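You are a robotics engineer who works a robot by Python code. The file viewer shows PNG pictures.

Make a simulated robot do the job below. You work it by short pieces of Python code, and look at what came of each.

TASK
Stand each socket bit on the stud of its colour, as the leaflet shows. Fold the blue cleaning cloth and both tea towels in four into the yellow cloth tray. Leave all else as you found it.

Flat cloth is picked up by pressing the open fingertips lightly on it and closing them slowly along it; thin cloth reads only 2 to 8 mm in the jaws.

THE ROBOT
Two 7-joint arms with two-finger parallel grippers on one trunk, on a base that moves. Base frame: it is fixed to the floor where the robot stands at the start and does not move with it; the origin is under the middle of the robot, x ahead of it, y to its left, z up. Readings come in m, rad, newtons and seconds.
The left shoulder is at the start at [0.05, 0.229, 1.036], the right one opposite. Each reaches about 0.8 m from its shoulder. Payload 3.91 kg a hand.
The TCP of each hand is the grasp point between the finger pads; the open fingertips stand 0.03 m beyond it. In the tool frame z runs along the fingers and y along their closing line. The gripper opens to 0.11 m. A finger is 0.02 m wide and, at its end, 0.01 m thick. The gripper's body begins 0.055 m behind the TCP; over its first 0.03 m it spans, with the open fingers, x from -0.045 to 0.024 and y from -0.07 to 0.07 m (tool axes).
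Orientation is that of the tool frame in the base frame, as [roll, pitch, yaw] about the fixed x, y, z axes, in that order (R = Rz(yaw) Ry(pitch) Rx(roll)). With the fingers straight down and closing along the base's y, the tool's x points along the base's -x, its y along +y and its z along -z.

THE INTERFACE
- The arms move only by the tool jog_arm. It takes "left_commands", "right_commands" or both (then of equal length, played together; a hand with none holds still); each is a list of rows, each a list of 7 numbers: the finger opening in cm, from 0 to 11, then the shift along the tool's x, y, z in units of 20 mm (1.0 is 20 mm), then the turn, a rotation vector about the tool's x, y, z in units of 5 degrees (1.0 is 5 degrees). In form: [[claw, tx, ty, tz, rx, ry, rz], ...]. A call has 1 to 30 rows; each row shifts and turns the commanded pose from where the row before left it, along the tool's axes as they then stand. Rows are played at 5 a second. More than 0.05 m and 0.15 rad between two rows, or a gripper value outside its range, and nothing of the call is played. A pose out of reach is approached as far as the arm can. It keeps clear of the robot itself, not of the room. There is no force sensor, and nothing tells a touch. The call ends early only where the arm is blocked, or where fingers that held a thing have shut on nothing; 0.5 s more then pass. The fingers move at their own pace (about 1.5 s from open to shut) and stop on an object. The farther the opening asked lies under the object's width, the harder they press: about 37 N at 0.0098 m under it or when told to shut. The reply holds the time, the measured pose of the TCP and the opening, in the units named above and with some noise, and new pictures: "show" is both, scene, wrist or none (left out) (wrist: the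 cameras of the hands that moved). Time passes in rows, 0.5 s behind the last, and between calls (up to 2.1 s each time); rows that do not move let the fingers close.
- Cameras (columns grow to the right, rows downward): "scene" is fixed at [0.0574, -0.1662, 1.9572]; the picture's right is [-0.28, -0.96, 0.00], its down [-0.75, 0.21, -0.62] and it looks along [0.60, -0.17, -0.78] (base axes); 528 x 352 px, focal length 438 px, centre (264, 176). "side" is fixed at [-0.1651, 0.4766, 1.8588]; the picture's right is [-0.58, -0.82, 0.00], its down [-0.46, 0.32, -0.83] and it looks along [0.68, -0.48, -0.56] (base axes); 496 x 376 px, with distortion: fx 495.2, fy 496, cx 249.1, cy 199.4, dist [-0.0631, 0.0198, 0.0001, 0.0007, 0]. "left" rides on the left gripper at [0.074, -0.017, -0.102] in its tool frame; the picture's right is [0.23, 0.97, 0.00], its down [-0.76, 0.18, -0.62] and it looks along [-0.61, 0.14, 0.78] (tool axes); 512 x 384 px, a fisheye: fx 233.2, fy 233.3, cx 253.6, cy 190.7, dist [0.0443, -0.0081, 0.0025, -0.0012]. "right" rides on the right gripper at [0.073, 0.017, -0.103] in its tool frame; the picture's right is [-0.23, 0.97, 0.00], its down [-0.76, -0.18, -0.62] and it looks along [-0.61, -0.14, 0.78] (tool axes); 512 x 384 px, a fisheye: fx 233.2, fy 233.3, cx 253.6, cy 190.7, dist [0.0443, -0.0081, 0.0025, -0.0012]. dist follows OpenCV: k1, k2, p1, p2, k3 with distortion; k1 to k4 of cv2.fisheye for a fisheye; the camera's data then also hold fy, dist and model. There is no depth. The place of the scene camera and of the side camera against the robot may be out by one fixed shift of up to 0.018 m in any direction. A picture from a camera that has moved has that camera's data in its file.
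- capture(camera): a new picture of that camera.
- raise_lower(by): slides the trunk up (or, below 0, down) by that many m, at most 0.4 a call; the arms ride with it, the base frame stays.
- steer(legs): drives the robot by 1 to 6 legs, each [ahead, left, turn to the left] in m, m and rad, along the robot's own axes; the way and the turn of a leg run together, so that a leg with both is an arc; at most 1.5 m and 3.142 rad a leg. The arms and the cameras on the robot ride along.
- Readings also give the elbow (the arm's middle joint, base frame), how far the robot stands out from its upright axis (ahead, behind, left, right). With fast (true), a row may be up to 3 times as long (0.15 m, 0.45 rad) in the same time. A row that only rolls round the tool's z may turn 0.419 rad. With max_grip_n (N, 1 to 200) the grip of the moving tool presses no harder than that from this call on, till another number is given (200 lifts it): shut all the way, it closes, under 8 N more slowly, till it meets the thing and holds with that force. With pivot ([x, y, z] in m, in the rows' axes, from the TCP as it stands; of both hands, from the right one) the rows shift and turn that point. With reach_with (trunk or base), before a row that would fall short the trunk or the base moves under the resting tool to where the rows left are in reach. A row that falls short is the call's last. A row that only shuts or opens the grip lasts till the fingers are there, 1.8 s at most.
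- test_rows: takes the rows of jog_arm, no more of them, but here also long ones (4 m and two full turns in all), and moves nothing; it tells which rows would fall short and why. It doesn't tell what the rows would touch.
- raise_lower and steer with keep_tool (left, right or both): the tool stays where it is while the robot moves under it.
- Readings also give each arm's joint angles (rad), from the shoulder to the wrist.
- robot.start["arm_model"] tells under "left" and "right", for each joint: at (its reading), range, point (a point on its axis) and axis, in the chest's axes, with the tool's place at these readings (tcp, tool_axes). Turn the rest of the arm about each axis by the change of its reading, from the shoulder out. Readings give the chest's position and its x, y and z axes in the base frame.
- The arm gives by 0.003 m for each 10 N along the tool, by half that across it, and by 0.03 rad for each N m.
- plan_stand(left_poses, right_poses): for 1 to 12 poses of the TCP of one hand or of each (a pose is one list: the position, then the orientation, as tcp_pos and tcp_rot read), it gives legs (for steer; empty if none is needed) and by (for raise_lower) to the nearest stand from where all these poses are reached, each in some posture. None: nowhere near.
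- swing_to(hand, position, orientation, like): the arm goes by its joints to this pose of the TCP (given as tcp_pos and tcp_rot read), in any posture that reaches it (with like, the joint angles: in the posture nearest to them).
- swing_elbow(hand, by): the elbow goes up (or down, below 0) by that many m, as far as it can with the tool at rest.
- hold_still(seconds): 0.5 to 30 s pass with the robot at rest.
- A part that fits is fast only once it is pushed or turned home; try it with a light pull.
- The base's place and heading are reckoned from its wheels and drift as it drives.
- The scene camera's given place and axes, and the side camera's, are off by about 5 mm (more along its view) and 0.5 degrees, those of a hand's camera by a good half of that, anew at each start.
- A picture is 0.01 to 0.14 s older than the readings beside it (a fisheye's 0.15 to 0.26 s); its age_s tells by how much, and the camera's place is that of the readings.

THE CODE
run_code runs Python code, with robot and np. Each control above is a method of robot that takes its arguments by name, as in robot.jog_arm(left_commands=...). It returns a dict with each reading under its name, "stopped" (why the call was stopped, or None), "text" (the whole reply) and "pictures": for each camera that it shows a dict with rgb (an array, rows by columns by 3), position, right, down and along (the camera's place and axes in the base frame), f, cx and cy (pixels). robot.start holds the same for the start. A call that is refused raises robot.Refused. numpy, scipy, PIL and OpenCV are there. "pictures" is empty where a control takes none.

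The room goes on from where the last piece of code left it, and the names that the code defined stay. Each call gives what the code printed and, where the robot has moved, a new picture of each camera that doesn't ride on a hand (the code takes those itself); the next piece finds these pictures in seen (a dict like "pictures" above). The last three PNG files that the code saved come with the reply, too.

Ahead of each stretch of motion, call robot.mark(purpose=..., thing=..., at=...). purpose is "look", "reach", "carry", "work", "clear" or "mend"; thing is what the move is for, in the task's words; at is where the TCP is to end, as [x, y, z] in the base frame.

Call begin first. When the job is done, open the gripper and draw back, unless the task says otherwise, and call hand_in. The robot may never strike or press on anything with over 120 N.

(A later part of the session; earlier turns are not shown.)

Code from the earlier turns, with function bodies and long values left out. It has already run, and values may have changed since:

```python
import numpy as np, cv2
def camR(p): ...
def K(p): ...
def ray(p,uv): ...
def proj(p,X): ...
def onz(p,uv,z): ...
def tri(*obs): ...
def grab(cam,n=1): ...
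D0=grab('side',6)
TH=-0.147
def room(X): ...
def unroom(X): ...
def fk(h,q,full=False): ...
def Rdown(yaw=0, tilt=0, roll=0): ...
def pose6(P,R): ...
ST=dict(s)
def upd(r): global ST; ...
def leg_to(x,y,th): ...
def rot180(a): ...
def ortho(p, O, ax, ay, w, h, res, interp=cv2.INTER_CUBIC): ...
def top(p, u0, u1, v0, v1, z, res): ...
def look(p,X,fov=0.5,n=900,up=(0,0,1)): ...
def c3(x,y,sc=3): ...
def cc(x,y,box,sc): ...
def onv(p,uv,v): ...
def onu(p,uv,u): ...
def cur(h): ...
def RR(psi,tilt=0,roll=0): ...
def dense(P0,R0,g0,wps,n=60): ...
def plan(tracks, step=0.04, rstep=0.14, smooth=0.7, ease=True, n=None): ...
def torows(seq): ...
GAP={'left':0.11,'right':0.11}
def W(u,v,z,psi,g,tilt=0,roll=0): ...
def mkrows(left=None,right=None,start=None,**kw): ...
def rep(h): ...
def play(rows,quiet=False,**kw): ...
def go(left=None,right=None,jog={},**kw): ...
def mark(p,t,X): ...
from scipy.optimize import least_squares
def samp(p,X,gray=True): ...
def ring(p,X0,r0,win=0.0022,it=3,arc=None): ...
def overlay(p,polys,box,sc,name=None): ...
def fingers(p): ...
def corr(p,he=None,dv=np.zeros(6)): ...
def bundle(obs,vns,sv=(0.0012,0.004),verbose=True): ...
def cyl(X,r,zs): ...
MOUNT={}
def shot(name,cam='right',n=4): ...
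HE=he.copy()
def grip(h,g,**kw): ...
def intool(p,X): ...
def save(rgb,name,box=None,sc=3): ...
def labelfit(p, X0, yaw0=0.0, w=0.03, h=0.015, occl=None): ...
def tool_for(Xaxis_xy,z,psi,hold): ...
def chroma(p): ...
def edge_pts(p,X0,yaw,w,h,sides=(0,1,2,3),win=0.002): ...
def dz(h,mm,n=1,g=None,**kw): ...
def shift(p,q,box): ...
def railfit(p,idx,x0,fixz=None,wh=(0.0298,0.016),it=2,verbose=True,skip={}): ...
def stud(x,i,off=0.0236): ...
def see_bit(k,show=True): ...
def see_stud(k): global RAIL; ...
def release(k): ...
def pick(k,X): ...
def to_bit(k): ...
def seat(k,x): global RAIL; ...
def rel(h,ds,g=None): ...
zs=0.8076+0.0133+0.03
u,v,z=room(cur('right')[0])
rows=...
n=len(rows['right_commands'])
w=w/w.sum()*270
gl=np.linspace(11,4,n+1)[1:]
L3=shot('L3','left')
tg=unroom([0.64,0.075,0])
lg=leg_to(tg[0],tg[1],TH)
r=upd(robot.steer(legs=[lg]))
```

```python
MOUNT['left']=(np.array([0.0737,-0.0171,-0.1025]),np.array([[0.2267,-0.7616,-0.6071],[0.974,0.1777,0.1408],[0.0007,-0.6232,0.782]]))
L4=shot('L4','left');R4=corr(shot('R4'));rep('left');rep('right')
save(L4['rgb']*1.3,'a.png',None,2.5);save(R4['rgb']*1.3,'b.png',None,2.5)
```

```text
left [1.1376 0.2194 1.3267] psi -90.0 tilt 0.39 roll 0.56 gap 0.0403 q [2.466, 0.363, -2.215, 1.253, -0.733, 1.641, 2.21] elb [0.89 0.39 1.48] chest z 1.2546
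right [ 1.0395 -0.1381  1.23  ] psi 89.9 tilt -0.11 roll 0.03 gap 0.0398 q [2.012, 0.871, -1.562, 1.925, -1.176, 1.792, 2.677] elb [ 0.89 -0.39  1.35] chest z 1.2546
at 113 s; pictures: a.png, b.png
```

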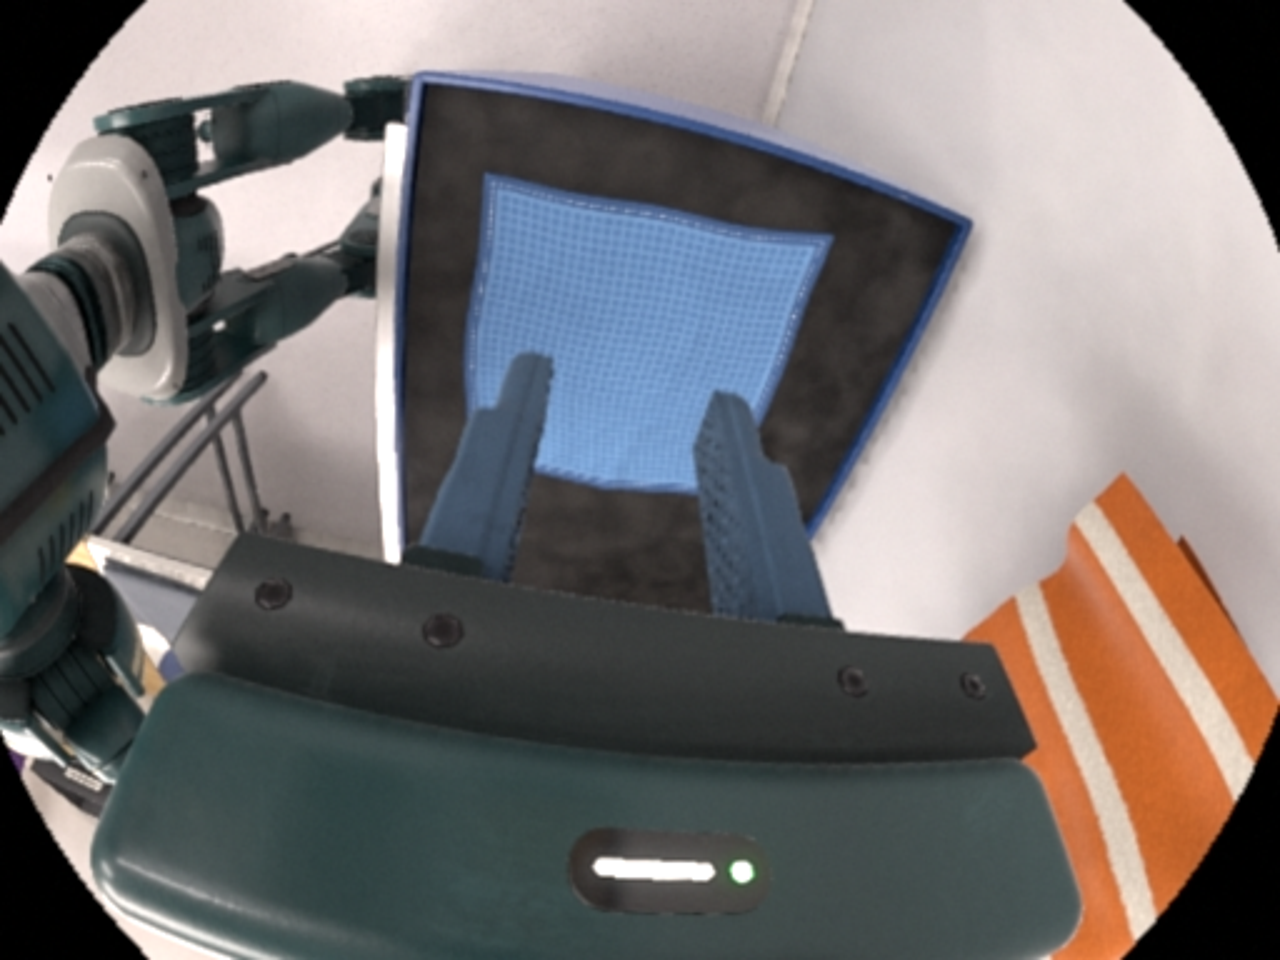

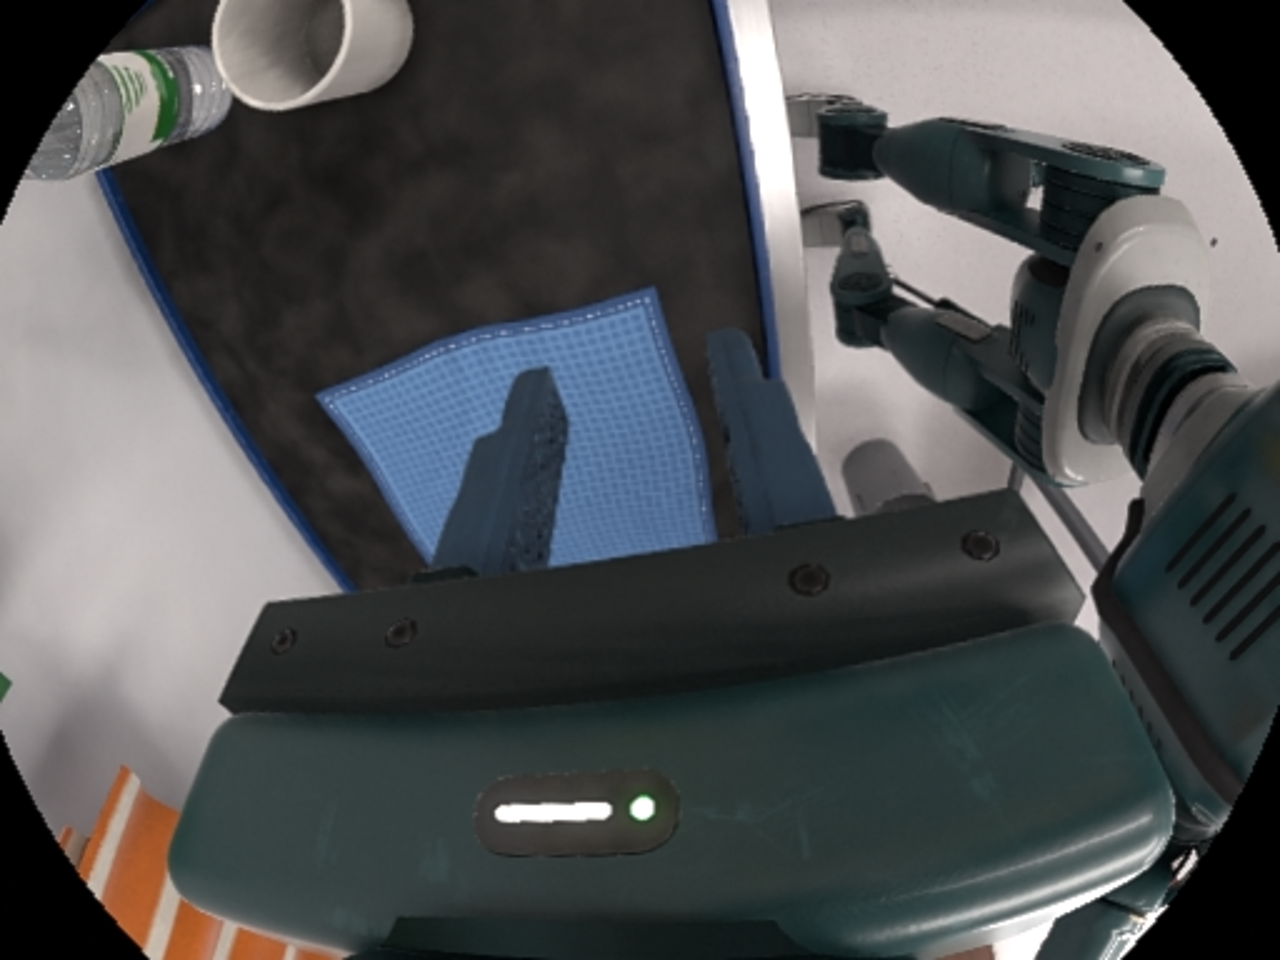

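```python
S3=grab('scene',6);save(S3['rgb'],'a.png',(320,125,450,175),11)
f=lambda x,y:c3(x,y,2.5)
for z in(0.955,0.96,0.965):
    print(z,'L',room(onz(L4,[f(485,172),f(833,235),f(415,72),f(972,222)],z))[:,:2].tolist(),'\n   R',room(onz(R4,[f(654,287),f(316,397)],z))[:,:2].tolist())
print('towel corner',[ (room(X),e) for X,e in [tri((L4,f(1124,473)),(R4,f(124,765))),tri((L4,f(1181,537)),(R4,f(66,827))),tri((L4,f(1124,473)),(D0,c3(274,246)))]])
save(np.hstack([top(p,0.95,1.43,0.32,-0.2,0.96,0.0007) for p in(L4,R4)])*1.3,'b.png',None,1)
```

```text
0.955 L [[1.0245650775093442, 0.19624328180912717], [1.3126346100570028, 0.21157376277605597], [0.9577528945172565, 0.2690909643955373], [1.4331059688057124, 0.26662374145236445]] 
   R [[1.0413073187754864, -0.07481989011112775], [1.3254733917453314, -0.05885965927813028]]
0.96 L [[1.0255679161431992, 0.1972739609099024], [1.310595531768496, 0.21244255717813076], [0.9594612472270576, 0.26935239658410126], [1.4297947536771982, 0.26691122668151096]] 
   R [[1.041055749182547, -0.07662609014635244], [1.321459035496379, -0.060877196799838384]]
0.965 L [[1.026570754777054, 0.19830464001067766], [1.3085564534799894, 0.21331135158020562], [0.9611695999368585, 0.2696138287726652], [1.426483538548684, 0.2671987119106575]] 
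   R [[1.0408041795896077, -0.07843229018157716], [1.3174446792474268, -0.06289473432154638]]
towel corner [(array([1.5875, 0.1385, 1.169 ]), [array([ 8.5, 18.6]), array([13.9, -7.8])]), (array([1.6185, 0.1267, 1.2428]), [array([ 7.9, 24.4]), array([ 16.2, -10.7])]), (array([1.3282, 0.2247, 1.2951]), [array([-1.3,  6. ]), array([-1.5,  1.2])])]
at 113 s; pictures: a.png, b.png
```

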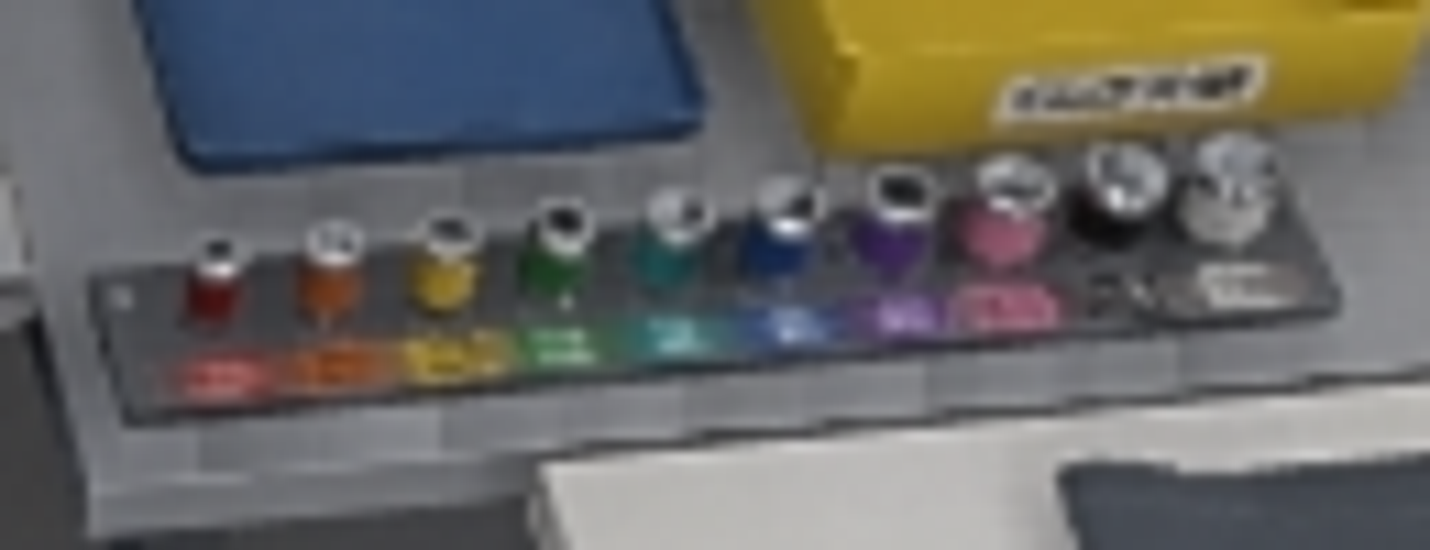

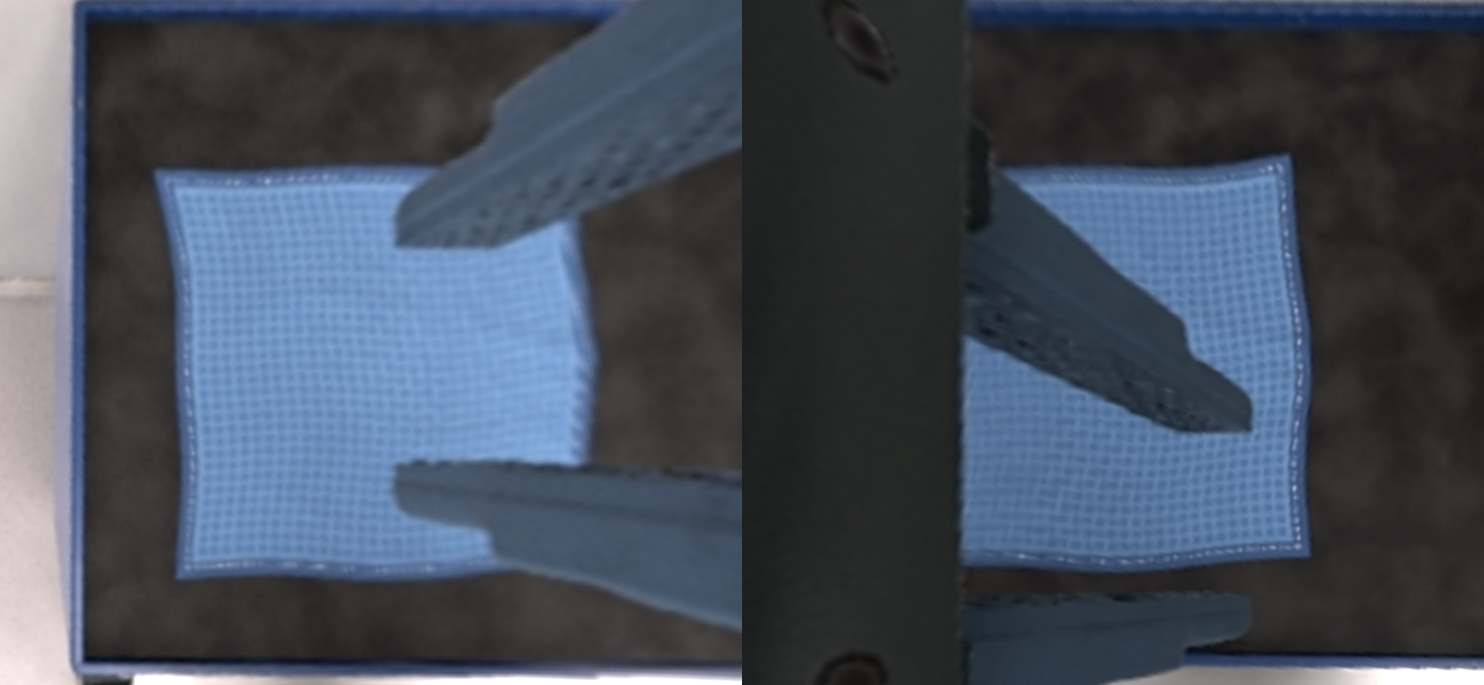

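```python
mark('reach','blue cleaning cloth',[1.179,-0.035,0.99])
rows=mkrows(left=[W(1.170,0.155,1.04,273,0.04)],right=[W(1.179,-0.035,1.04,-267,0.04)],step=0.04)
print(robot.test_rows(**rows)['text']);r=play(rows)
```

```text
every row is in reach
left [1.1686 0.1558 1.0399] psi -87.1 tilt -0.17 roll -0.21 gap 0.0403 q [1.948, 0.244, -2.26, 1.386, -1.047, 1.112, 2.501] elb [0.98 0.35 1.36] chest z 1.2548
right [ 1.1782 -0.0334  1.0397] psi 92.9 tilt -0.29 roll 0.09 gap 0.0398 q [1.618, 0.393, -1.728, 1.353, -1.499, 1.45, 2.477] elb [ 0.99 -0.26  1.27] chest z 1.2548
at 115 s; pictures: scene, side
```

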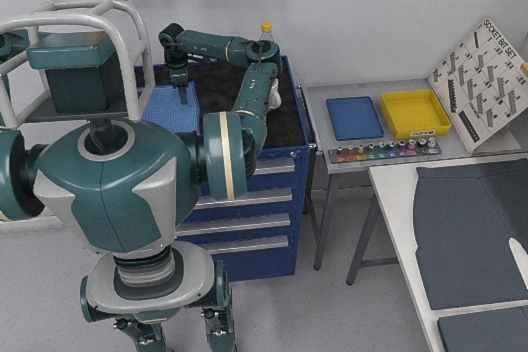

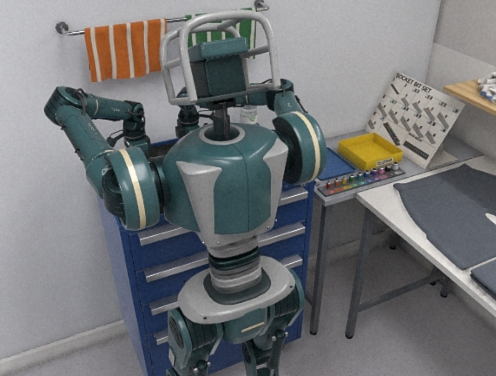

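```python
L5=shot('L5','left');R5=corr(shot('R5'));rep('left');rep('right')
save(L5['rgb']*1.2,'a.png',None,2.5);save(R5['rgb']*1.2,'b.png',None,2.5)
q=dict(L5);q['rgb']=L5['rgb']*1.3;overlay(q,fingers(L5),(170,110,340,240),7,'c.png')
```

```text
left [1.1699 0.155  1.0396] psi -87.0 tilt -0.20 roll -0.10 gap 0.0403 q [1.948, 0.244, -2.26, 1.386, -1.047, 1.112, 2.501] elb [0.98 0.35 1.36] chest z 1.2548
right [ 1.1789 -0.034   1.0398] psi 92.9 tilt -0.30 roll 0.05 gap 0.0398 q [1.618, 0.393, -1.728, 1.353, -1.499, 1.45, 2.477] elb [ 0.99 -0.26  1.27] chest z 1.2548
at 115 s; pictures: a.png, b.png, c.png
```

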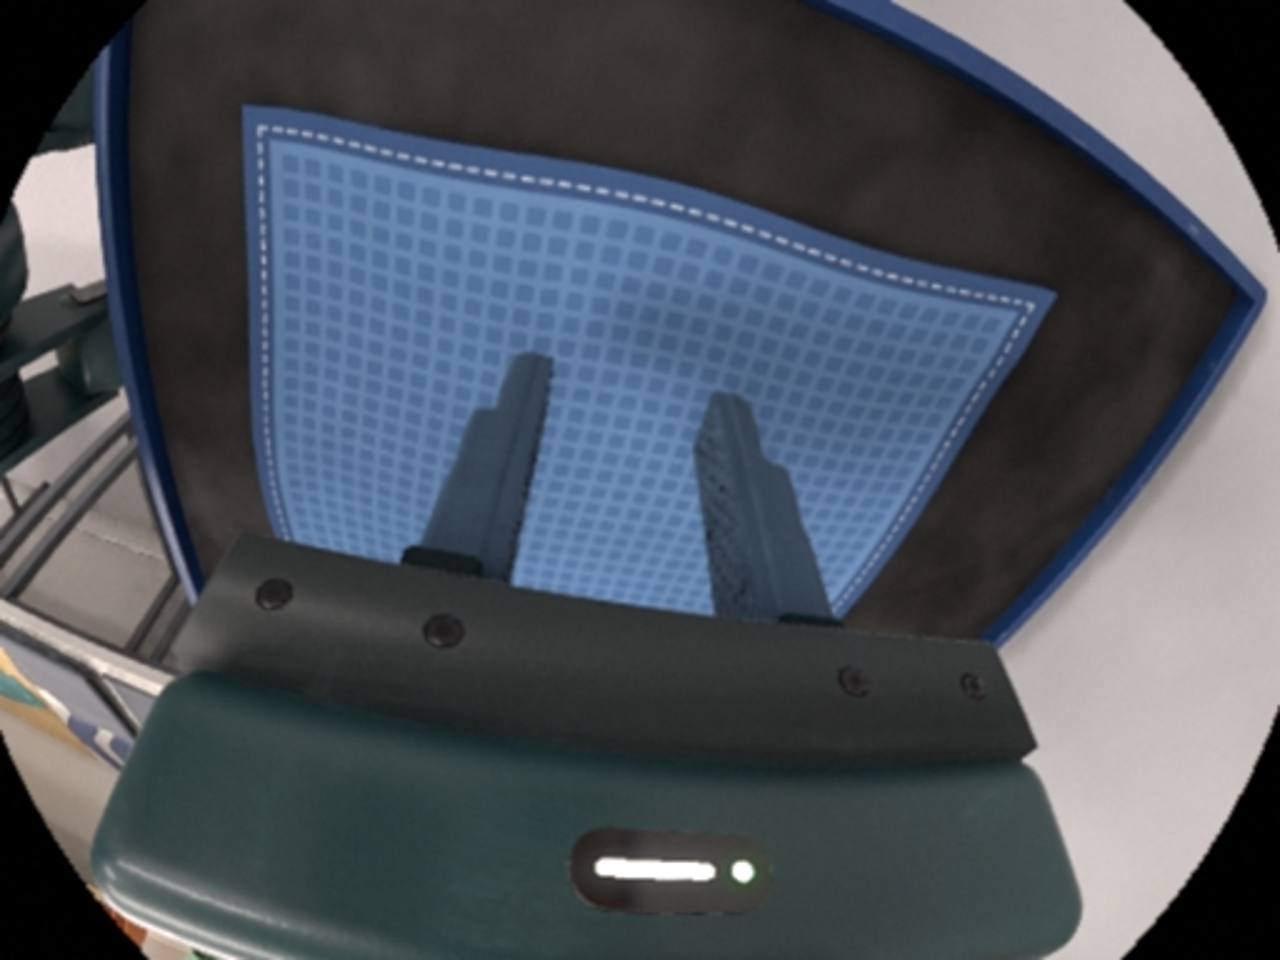

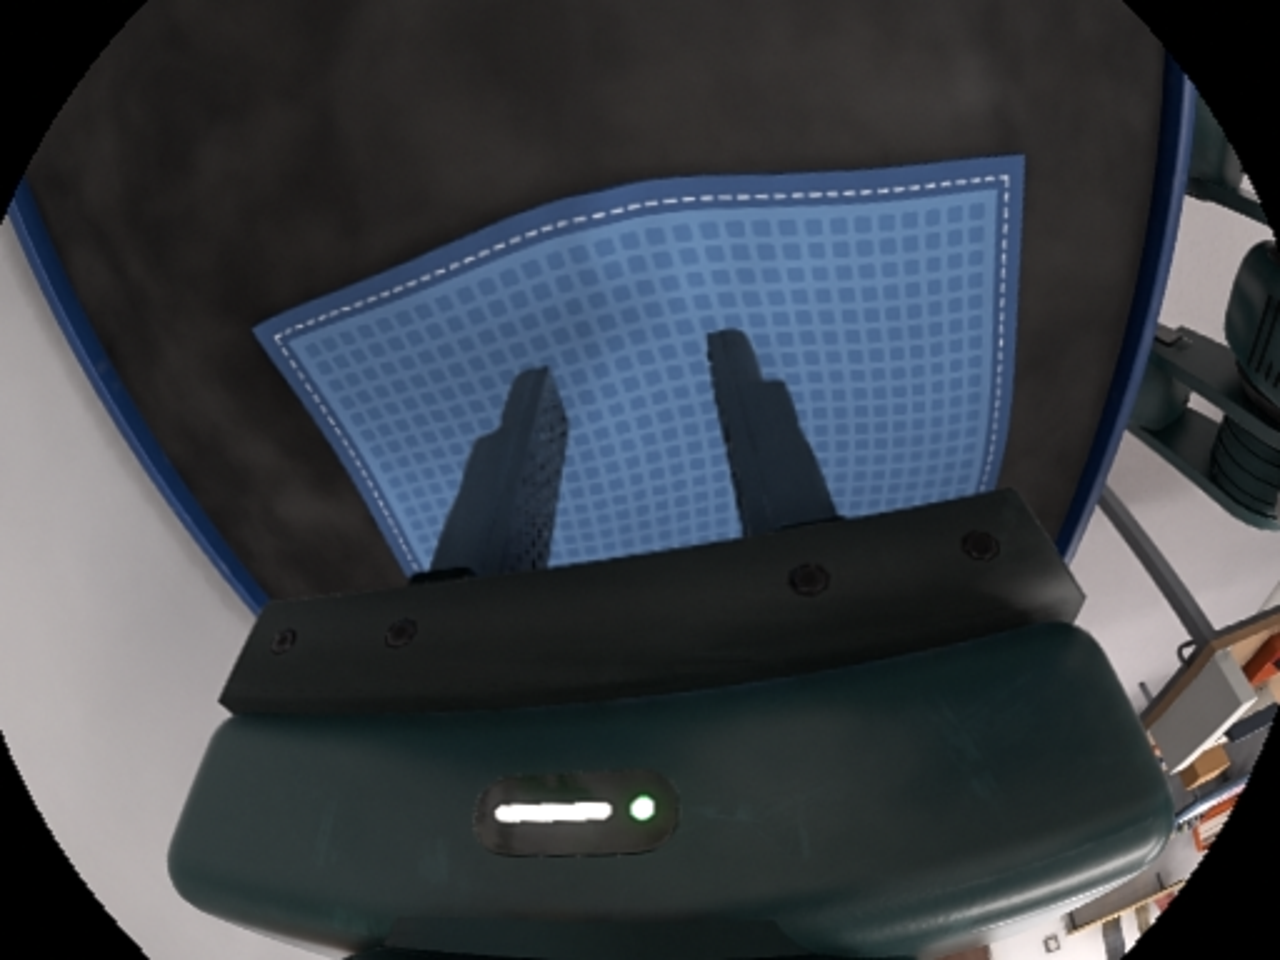

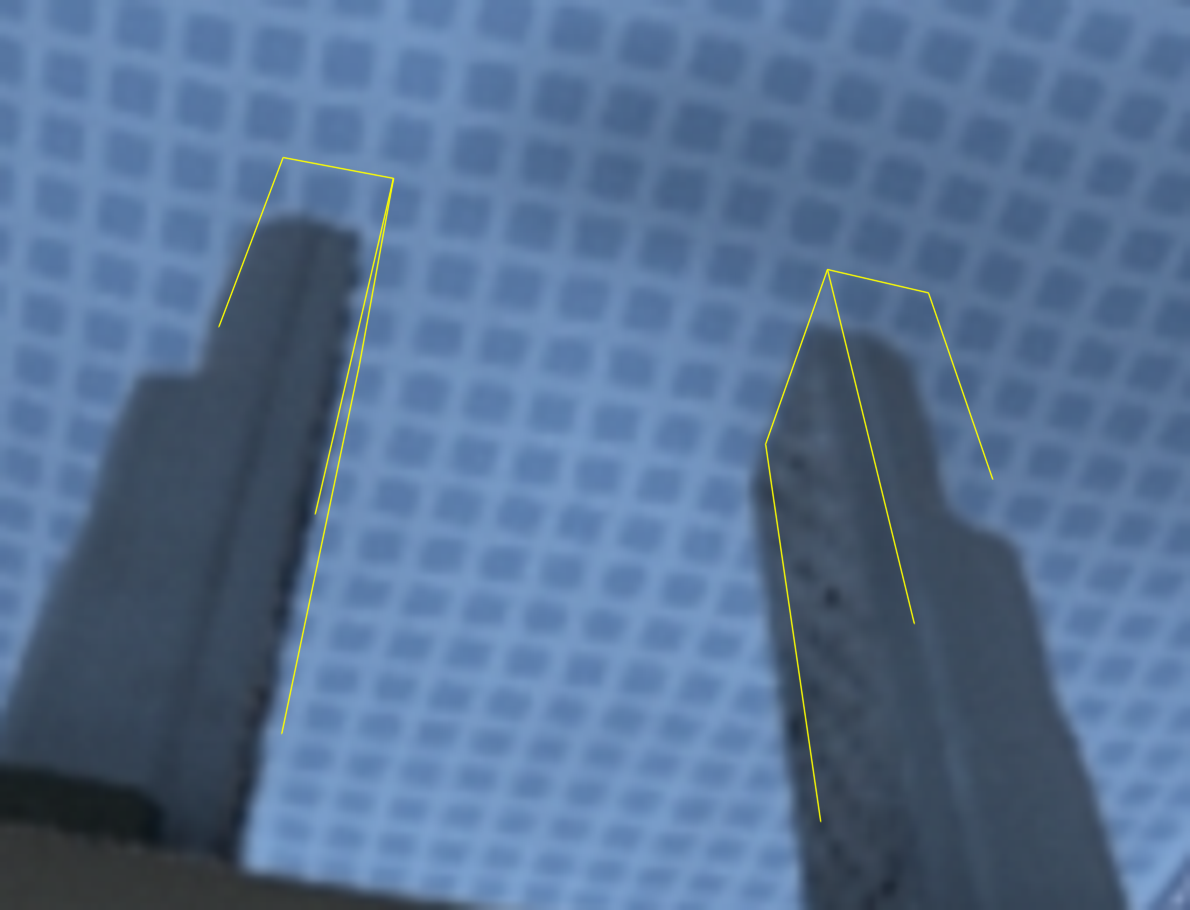

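```python
def onx(p,uv,x):
    P,R=p['tcp'];d=R.T@ray(p,uv);o=R.T@(p['position']-P);return o+d*(x-o[0])/d[0]
fr=[((283,640),.024),((400,633),.024),((809,579),.024),((981,545),.024),((709,333),.01),((783,380),.01),((547,367),.01),((477,438),.01),((221,701),.024),((1084,597),.024)]
fl=[(973,686),(853,681),(443,631),(273,593),(552,359),(478,409),(715,392),(789,468),(1035,746),None]
X3=np.array([onx(R5,f(*a),x) for a,x in fr]);print(X3*1000)
def resL(he):
    q=corr(L5,he);P,R=L5['tcp'];r=[]
    for X,b in zip(X3,fl):
        if b: r.append((proj(q,P+R@(X*[1,-1,1]))-f(*b))/0.6)
    return np.r_[np.concatenate(r),he[:3]/0.004,he[3:]/0.006]
fit=least_squares(resL,np.zeros(6),x_scale=1e-3);HEL=fit.x;print(HEL[:3]*1000,np.degrees(HEL[3:]),fit.fun.round(1))
HES={'left':HEL,'right':HE}
def cs(name,cam,n=4): return corr(shot(name,cam,n),HES[cam])
L4c=corr(L4,HEL);L5c=corr(L5,HEL)
for n_,o in {'FL':[(L4c,f(485,172)),(L5c,f(243,104))],'BL':[(L4c,f(833,235)),(L5c,f(1057,293))],'FR':[(R4,f(654,287)),(R5,f(1024,155))],'BR':[(R4,f(316,397)),(R5,f(252,329))],'cab BL':[(L4c,f(972,222)),(L5c,f(1268,296))]}.items():
    X,e=tri(*o);print(n_,room(X),e)
```

```text
[[ 24.     -45.0485 -61.3795]
 [ 24.     -24.4915 -61.7695]
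 [ 24.      24.8193 -62.0895]
 [ 24.      44.9207 -62.2461]
 [ 10.      21.2585  31.0107]
 [ 10.      33.9012   2.2112]
 [ 10.     -21.0526  30.9647]
 [ 10.     -34.2304   3.2391]
 [ 24.     -52.4263 -71.6797]
 [ 24.      53.0852 -72.2754]]
[3.7304 1.2221 3.6999] [ 0.2815  0.3463 -0.1305] [ 0.4 -0.8  0.4  0.4 -0.3 -0.2  0.2  0.6  1.  -0.6 -0.5  0.2  1.2  0.2 -2.2 -0.5 -0.4  0.4  0.9  0.3  0.9  0.8  1.  -0.4]
FL [1.0247 0.2042 0.9556] [array([ 0.1, -0.4]), array([-0.3,  0.9])]
BL [1.3032 0.2228 0.9706] [array([ 0. , -0.4]), array([-0.1,  0.9])]
FR [ 1.041  -0.0764  0.96  ] [array([0.1, 0.1]), array([-0.1, -0.2])]
BR [ 1.318  -0.0626  0.9644] [array([0., 0.]), array([ 0., -0.])]
cab BL [1.4158 0.276  0.9738] [array([-0. , -0.5]), array([-0.1,  0.9])]
at 115 s; pictures: none, as the robot has not moved
```

```python
ZC=0.962
FL,BL,LM=room(onz(L5c,[f(243,104),f(1057,293),f(660,177)],ZC));FR,BR,RM=room(onz(R5,[f(1024,155),f(252,329),f(650,181)],ZC))
print(FL,BL,LM,FR,BR,RM)
mL=(FL+BL)/2;mR=(FR+BR)/2;d=(mR-mL)/np.linalg.norm(mR-mL);ang=np.degrees(np.arctan2(d[0],-d[1]));print(mL,mR,ang)
pL=mL+d*((LM-mL)@d+0.04);pR=mR+d*((RM-mR)@d-0.04);print(pL,pR)
mark('reach','blue cleaning cloth',[pR[0],pR[1],0.992])
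go(left=[W(pL[0],pL[1],1.005,270+ang,0.04),W(pL[0],pL[1],0.989,270+ang,0.04)],right=[W(pR[0],pR[1],1.005,-270+ang,0.04),W(pR[0],pR[1],0.989,-270+ang,0.04)],step=0.012)
```

```text
[1.0293 0.2059 0.962 ] [1.3106 0.2231 0.962 ] [1.164 0.207 0.962] [ 1.0422 -0.0765  0.962 ] [ 1.3201 -0.062   0.962 ] [ 1.1667 -0.0769  0.962 ]
[1.17   0.2145 0.962 ] [ 1.1811 -0.0693  0.962 ] 2.256156891145511
[1.1718 0.1672 0.962 ] [ 1.1798 -0.0363  0.962 ]
left [1.1703 0.1675 0.9959] psi -87.6 tilt 0.40 roll 0.32 gap 0.0401 q [1.834, 0.283, -2.236, 1.372, -1.157, 1.065, 2.505] elb [0.99 0.36 1.32] chest z 1.2549
right [ 1.1783 -0.0365  0.9908] psi 92.5 tilt 0.17 roll -0.09 gap 0.0398 q [1.536, 0.389, -1.759, 1.328, -1.553, 1.363, 2.475] elb [ 0.99 -0.26  1.24] chest z 1.2549
at 117 s; pictures: scene, side
```

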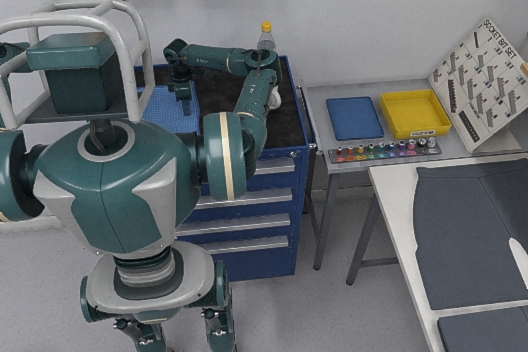

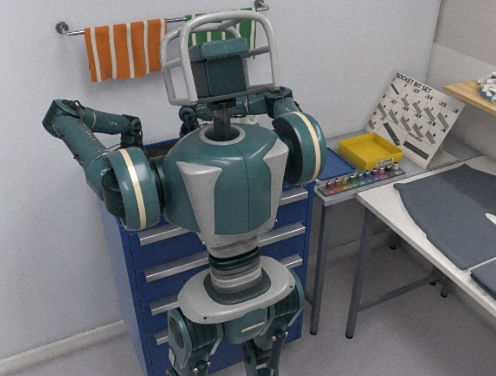

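```python
mark('work','blue cleaning cloth',[pR[0],pR[1],0.992])
gs=[4,3.5,3,2.5,2,1.5,1,0.5,0,0]
rows={'left_commands':[[g,0,0,-0.25 if i==0 else 0,0,0,0] for i,g in enumerate(gs)],'right_commands':[[g,0,0,0,0,0,0] for g in gs]}
r=play(rows)
```

```text
left [1.1701 0.1676 0.996 ] psi -87.9 tilt 0.23 roll 0.32 gap 0.0022 q [1.838, 0.283, -2.236, 1.377, -1.162, 1.066, 2.505] elb [0.99 0.37 1.32] chest z 1.2546
right [ 1.1789 -0.036   0.9908] psi 92.5 tilt 0.52 roll -0.21 gap 0.0022 q [1.534, 0.393, -1.758, 1.33, -1.552, 1.36, 2.473] elb [ 0.99 -0.26  1.24] chest z 1.2546
at 144 s; pictures: scene, side
```

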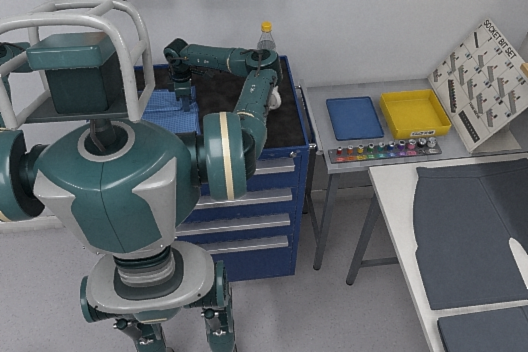

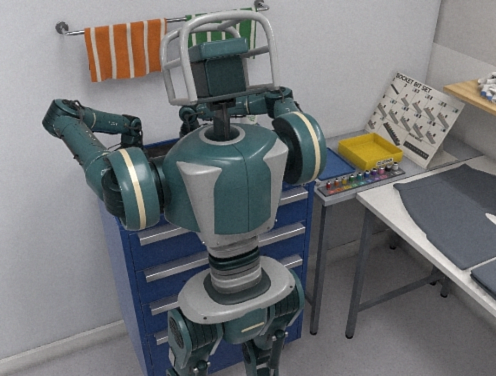

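```python
def both(tag,sc=1.8,gain=1.25,n=3):
    L=cs('L'+tag,'left',n);R=cs('R'+tag,'right',n)
    save(L['rgb']*gain,'a.png',(0,0,512,300),2.5);save(R['rgb']*gain,'b.png',(0,0,512,300),2.5);return L,R
L6,R6=both('6');rep('left');rep('right')
```

```text
left [1.1717 0.1668 0.9955] psi -87.8 tilt 0.16 roll 0.38 gap 0.0022 q [1.838, 0.283, -2.236, 1.377, -1.162, 1.066, 2.505] elb [0.99 0.37 1.32] chest z 1.2546
right [ 1.1796 -0.0365  0.9909] psi 92.5 tilt 0.51 roll -0.24 gap 0.0022 q [1.534, 0.393, -1.758, 1.33, -1.552, 1.36, 2.473] elb [ 0.99 -0.26  1.24] chest z 1.2546
at 144 s; pictures: a.png, b.png
```

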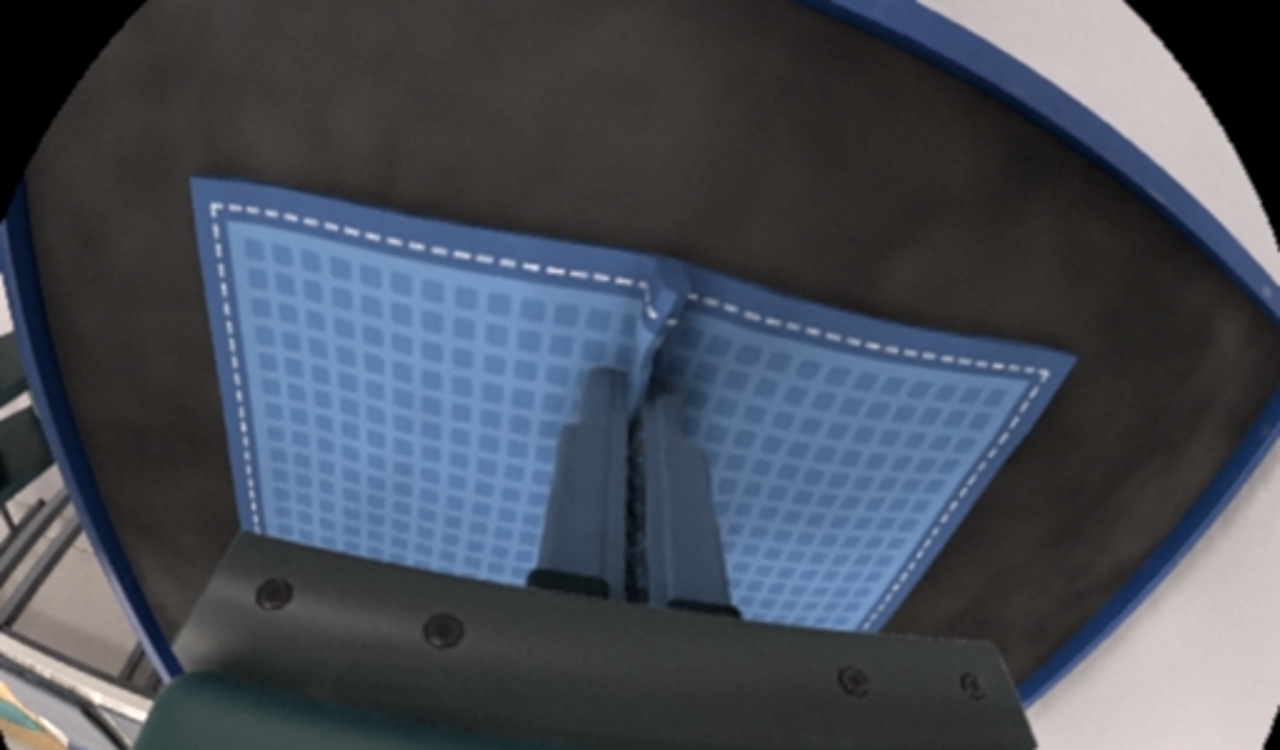

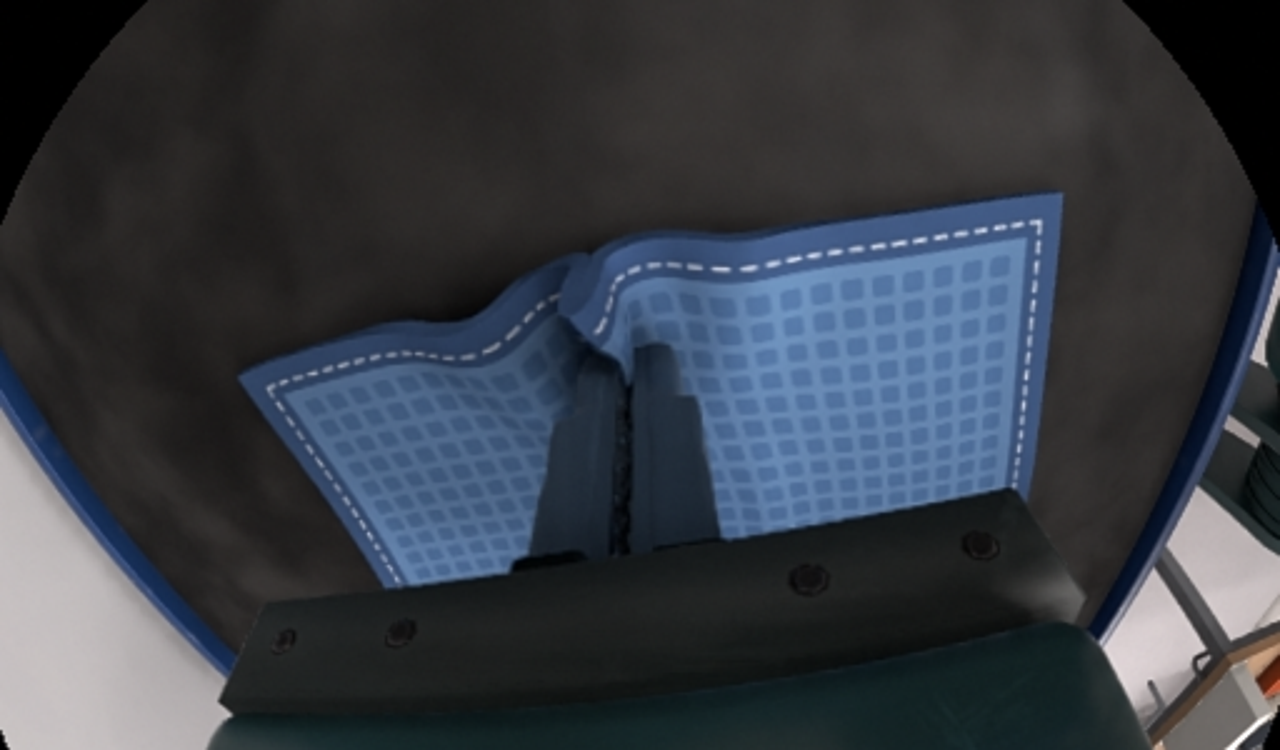

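```python
a=room(cur('left')[0]);b=room(cur('right')[0])
mark('work','blue cleaning cloth',[b[0]+0.03,b[1],b[2]+0.135])
go(left=[W(a[0],a[1],a[2]+0.06,272.2,0),W(a[0]+0.03,a[1]+0.001,a[2]+0.137,272.2,0)],right=[W(b[0],b[1],b[2]+0.06,-267.8,0),W(b[0]+0.03,b[1]+0.001,b[2]+0.137,-267.8,0)],step=0.018)
```

```text
left [1.2016 0.1692 1.1317] psi -88.0 tilt 0.11 roll -0.32 gap 0.0022 q [2.0, 0.265, -2.112, 1.194, -1.016, 1.372, 2.356] elb [0.97 0.36 1.37] chest z 1.2545
right [ 1.2097 -0.0345  1.1255] psi 91.8 tilt -0.29 roll 0.38 gap 0.0022 q [1.749, 0.312, -1.681, 1.143, -1.393, 1.6, 2.365] elb [ 0.99 -0.24  1.31] chest z 1.2545
at 146 s; pictures: scene, side
```

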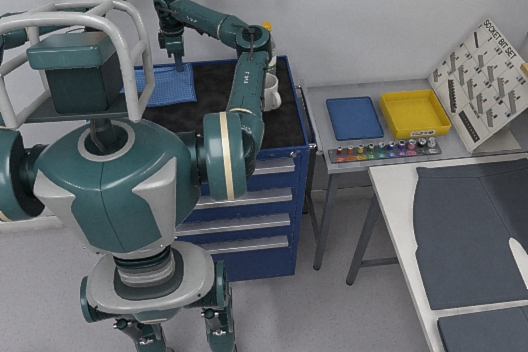

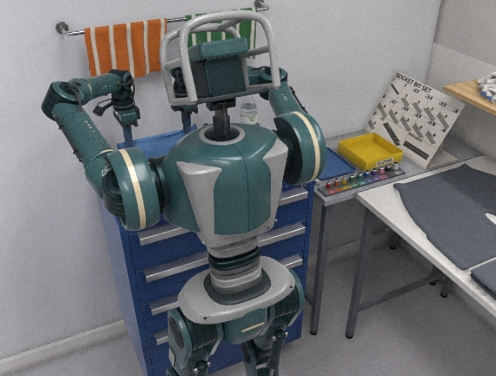

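```python
L7,R7=both('7');save(seen['scene']['rgb'],'c.png',(120,0,260,160),6)
```

```text
at 147 s; pictures: a.png, b.png, c.png
```

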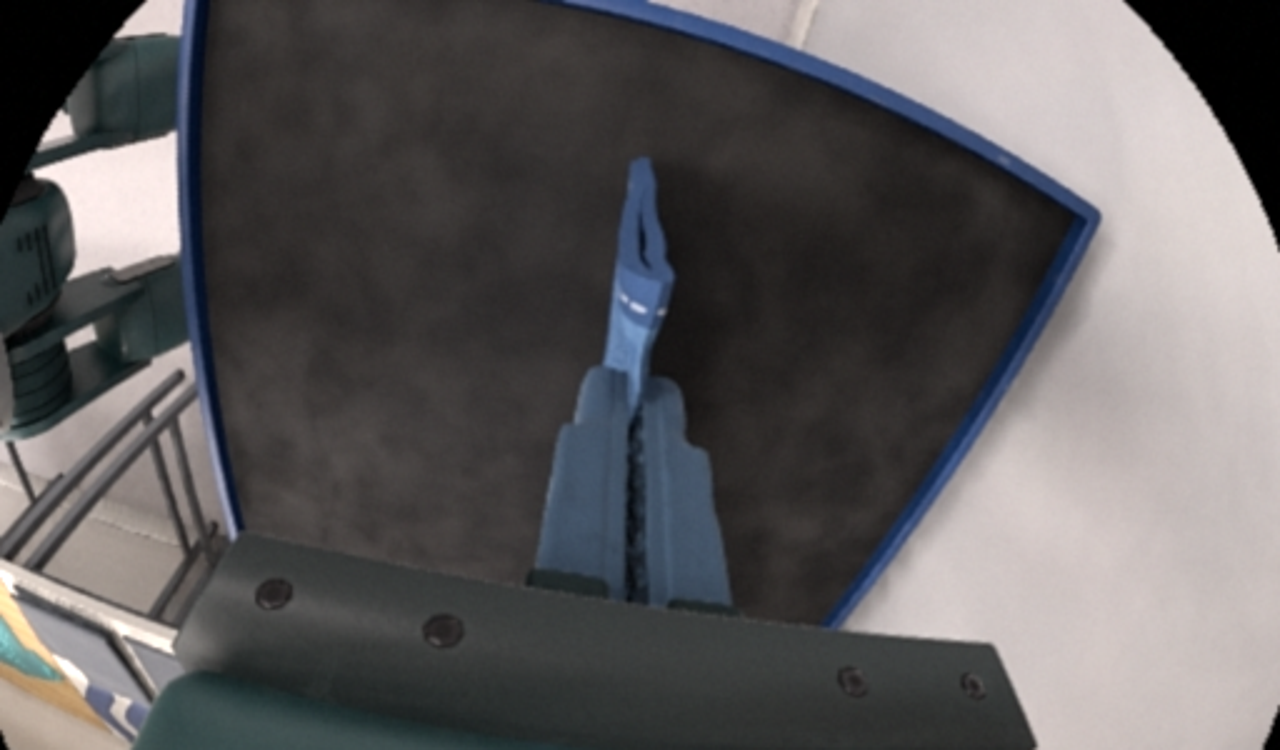

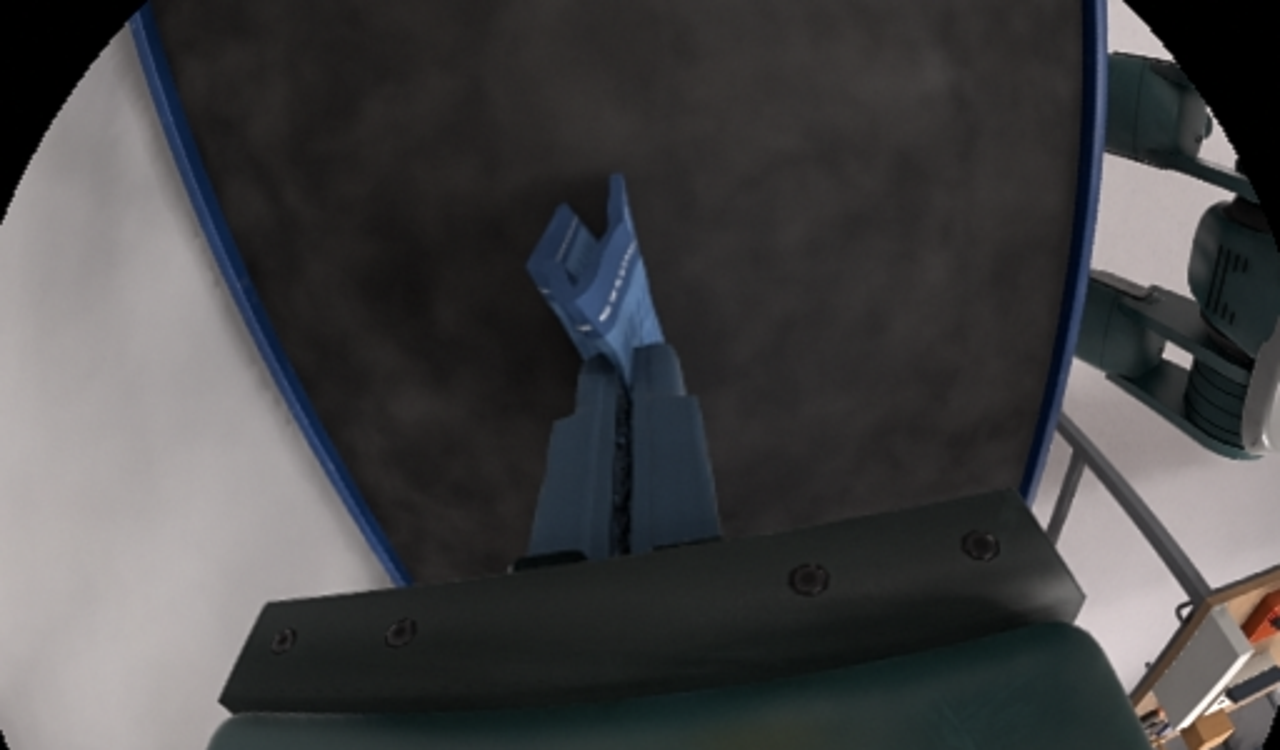

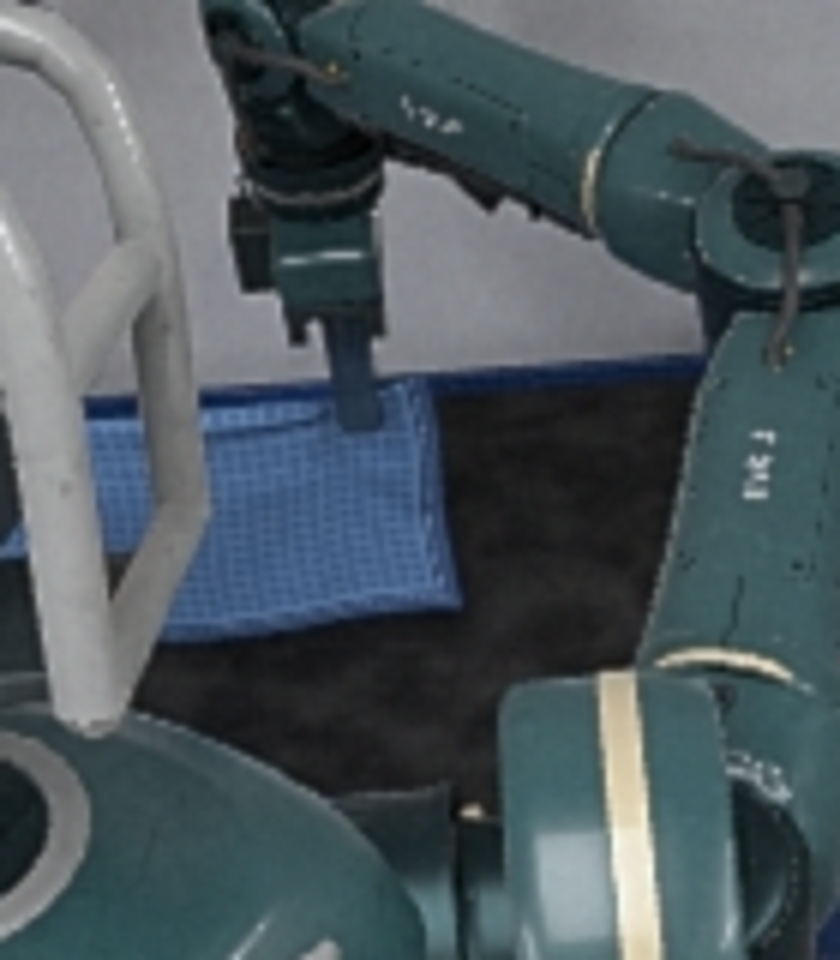

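```python
a=room(cur('left')[0]);b=room(cur('right')[0]);ZL,ZR=0.9957,0.9908
mark('work','blue cleaning cloth',[b[0]-0.16,b[1],ZR+0.008])
def two(a,b,du,h,g,ang=2.2): 
    return W(a[0]+du,a[1]+du*np.tan(np.radians(ang)),ZL+h,270+ang,g),W(b[0]+du,b[1]+du*np.tan(np.radians(ang)),ZR+h,-270+ang,g)
ws=[two(a,b,-0.03,0.118,0),two(a,b,-0.135,0.025,0),two(a,b,-0.158,0.008,0)]
rows=mkrows(left=[w[0] for w in ws],right=[w[1] for w in ws],step=0.016)
print(robot.test_rows(**rows)['text']);r=play(rows)
```

```text
every row is in reach
left [1.0429 0.1627 1.0043] psi -87.8 tilt -0.11 roll -0.09 gap 0.0022 q [2.023, 0.37, -2.309, 1.943, -1.314, 0.925, 2.929] elb [0.96 0.39 1.37] chest z 1.2552
right [ 1.0523 -0.0407  0.999 ] psi 92.5 tilt 0.29 roll 0.09 gap 0.0022 q [1.587, 0.595, -1.806, 1.92, -1.634, 1.349, 2.862] elb [ 0.96 -0.32  1.26] chest z 1.2552
at 150 s; pictures: scene, side
```

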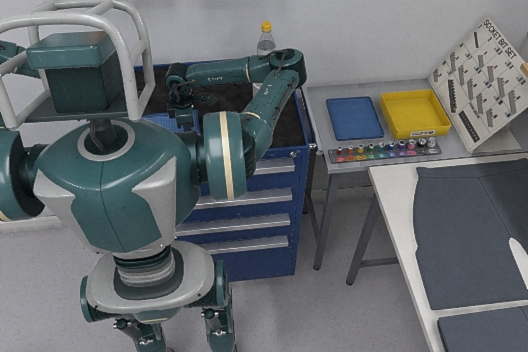

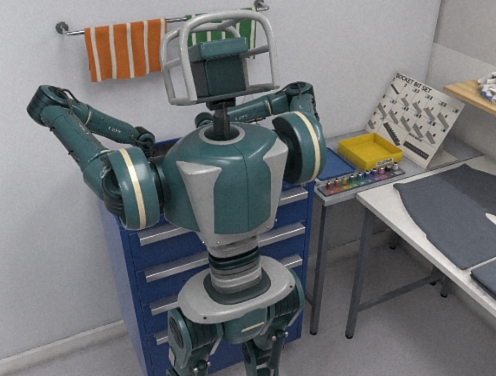

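```python
L8,R8=both('8')
```

```text
at 150 s; pictures: a.png, b.png
```

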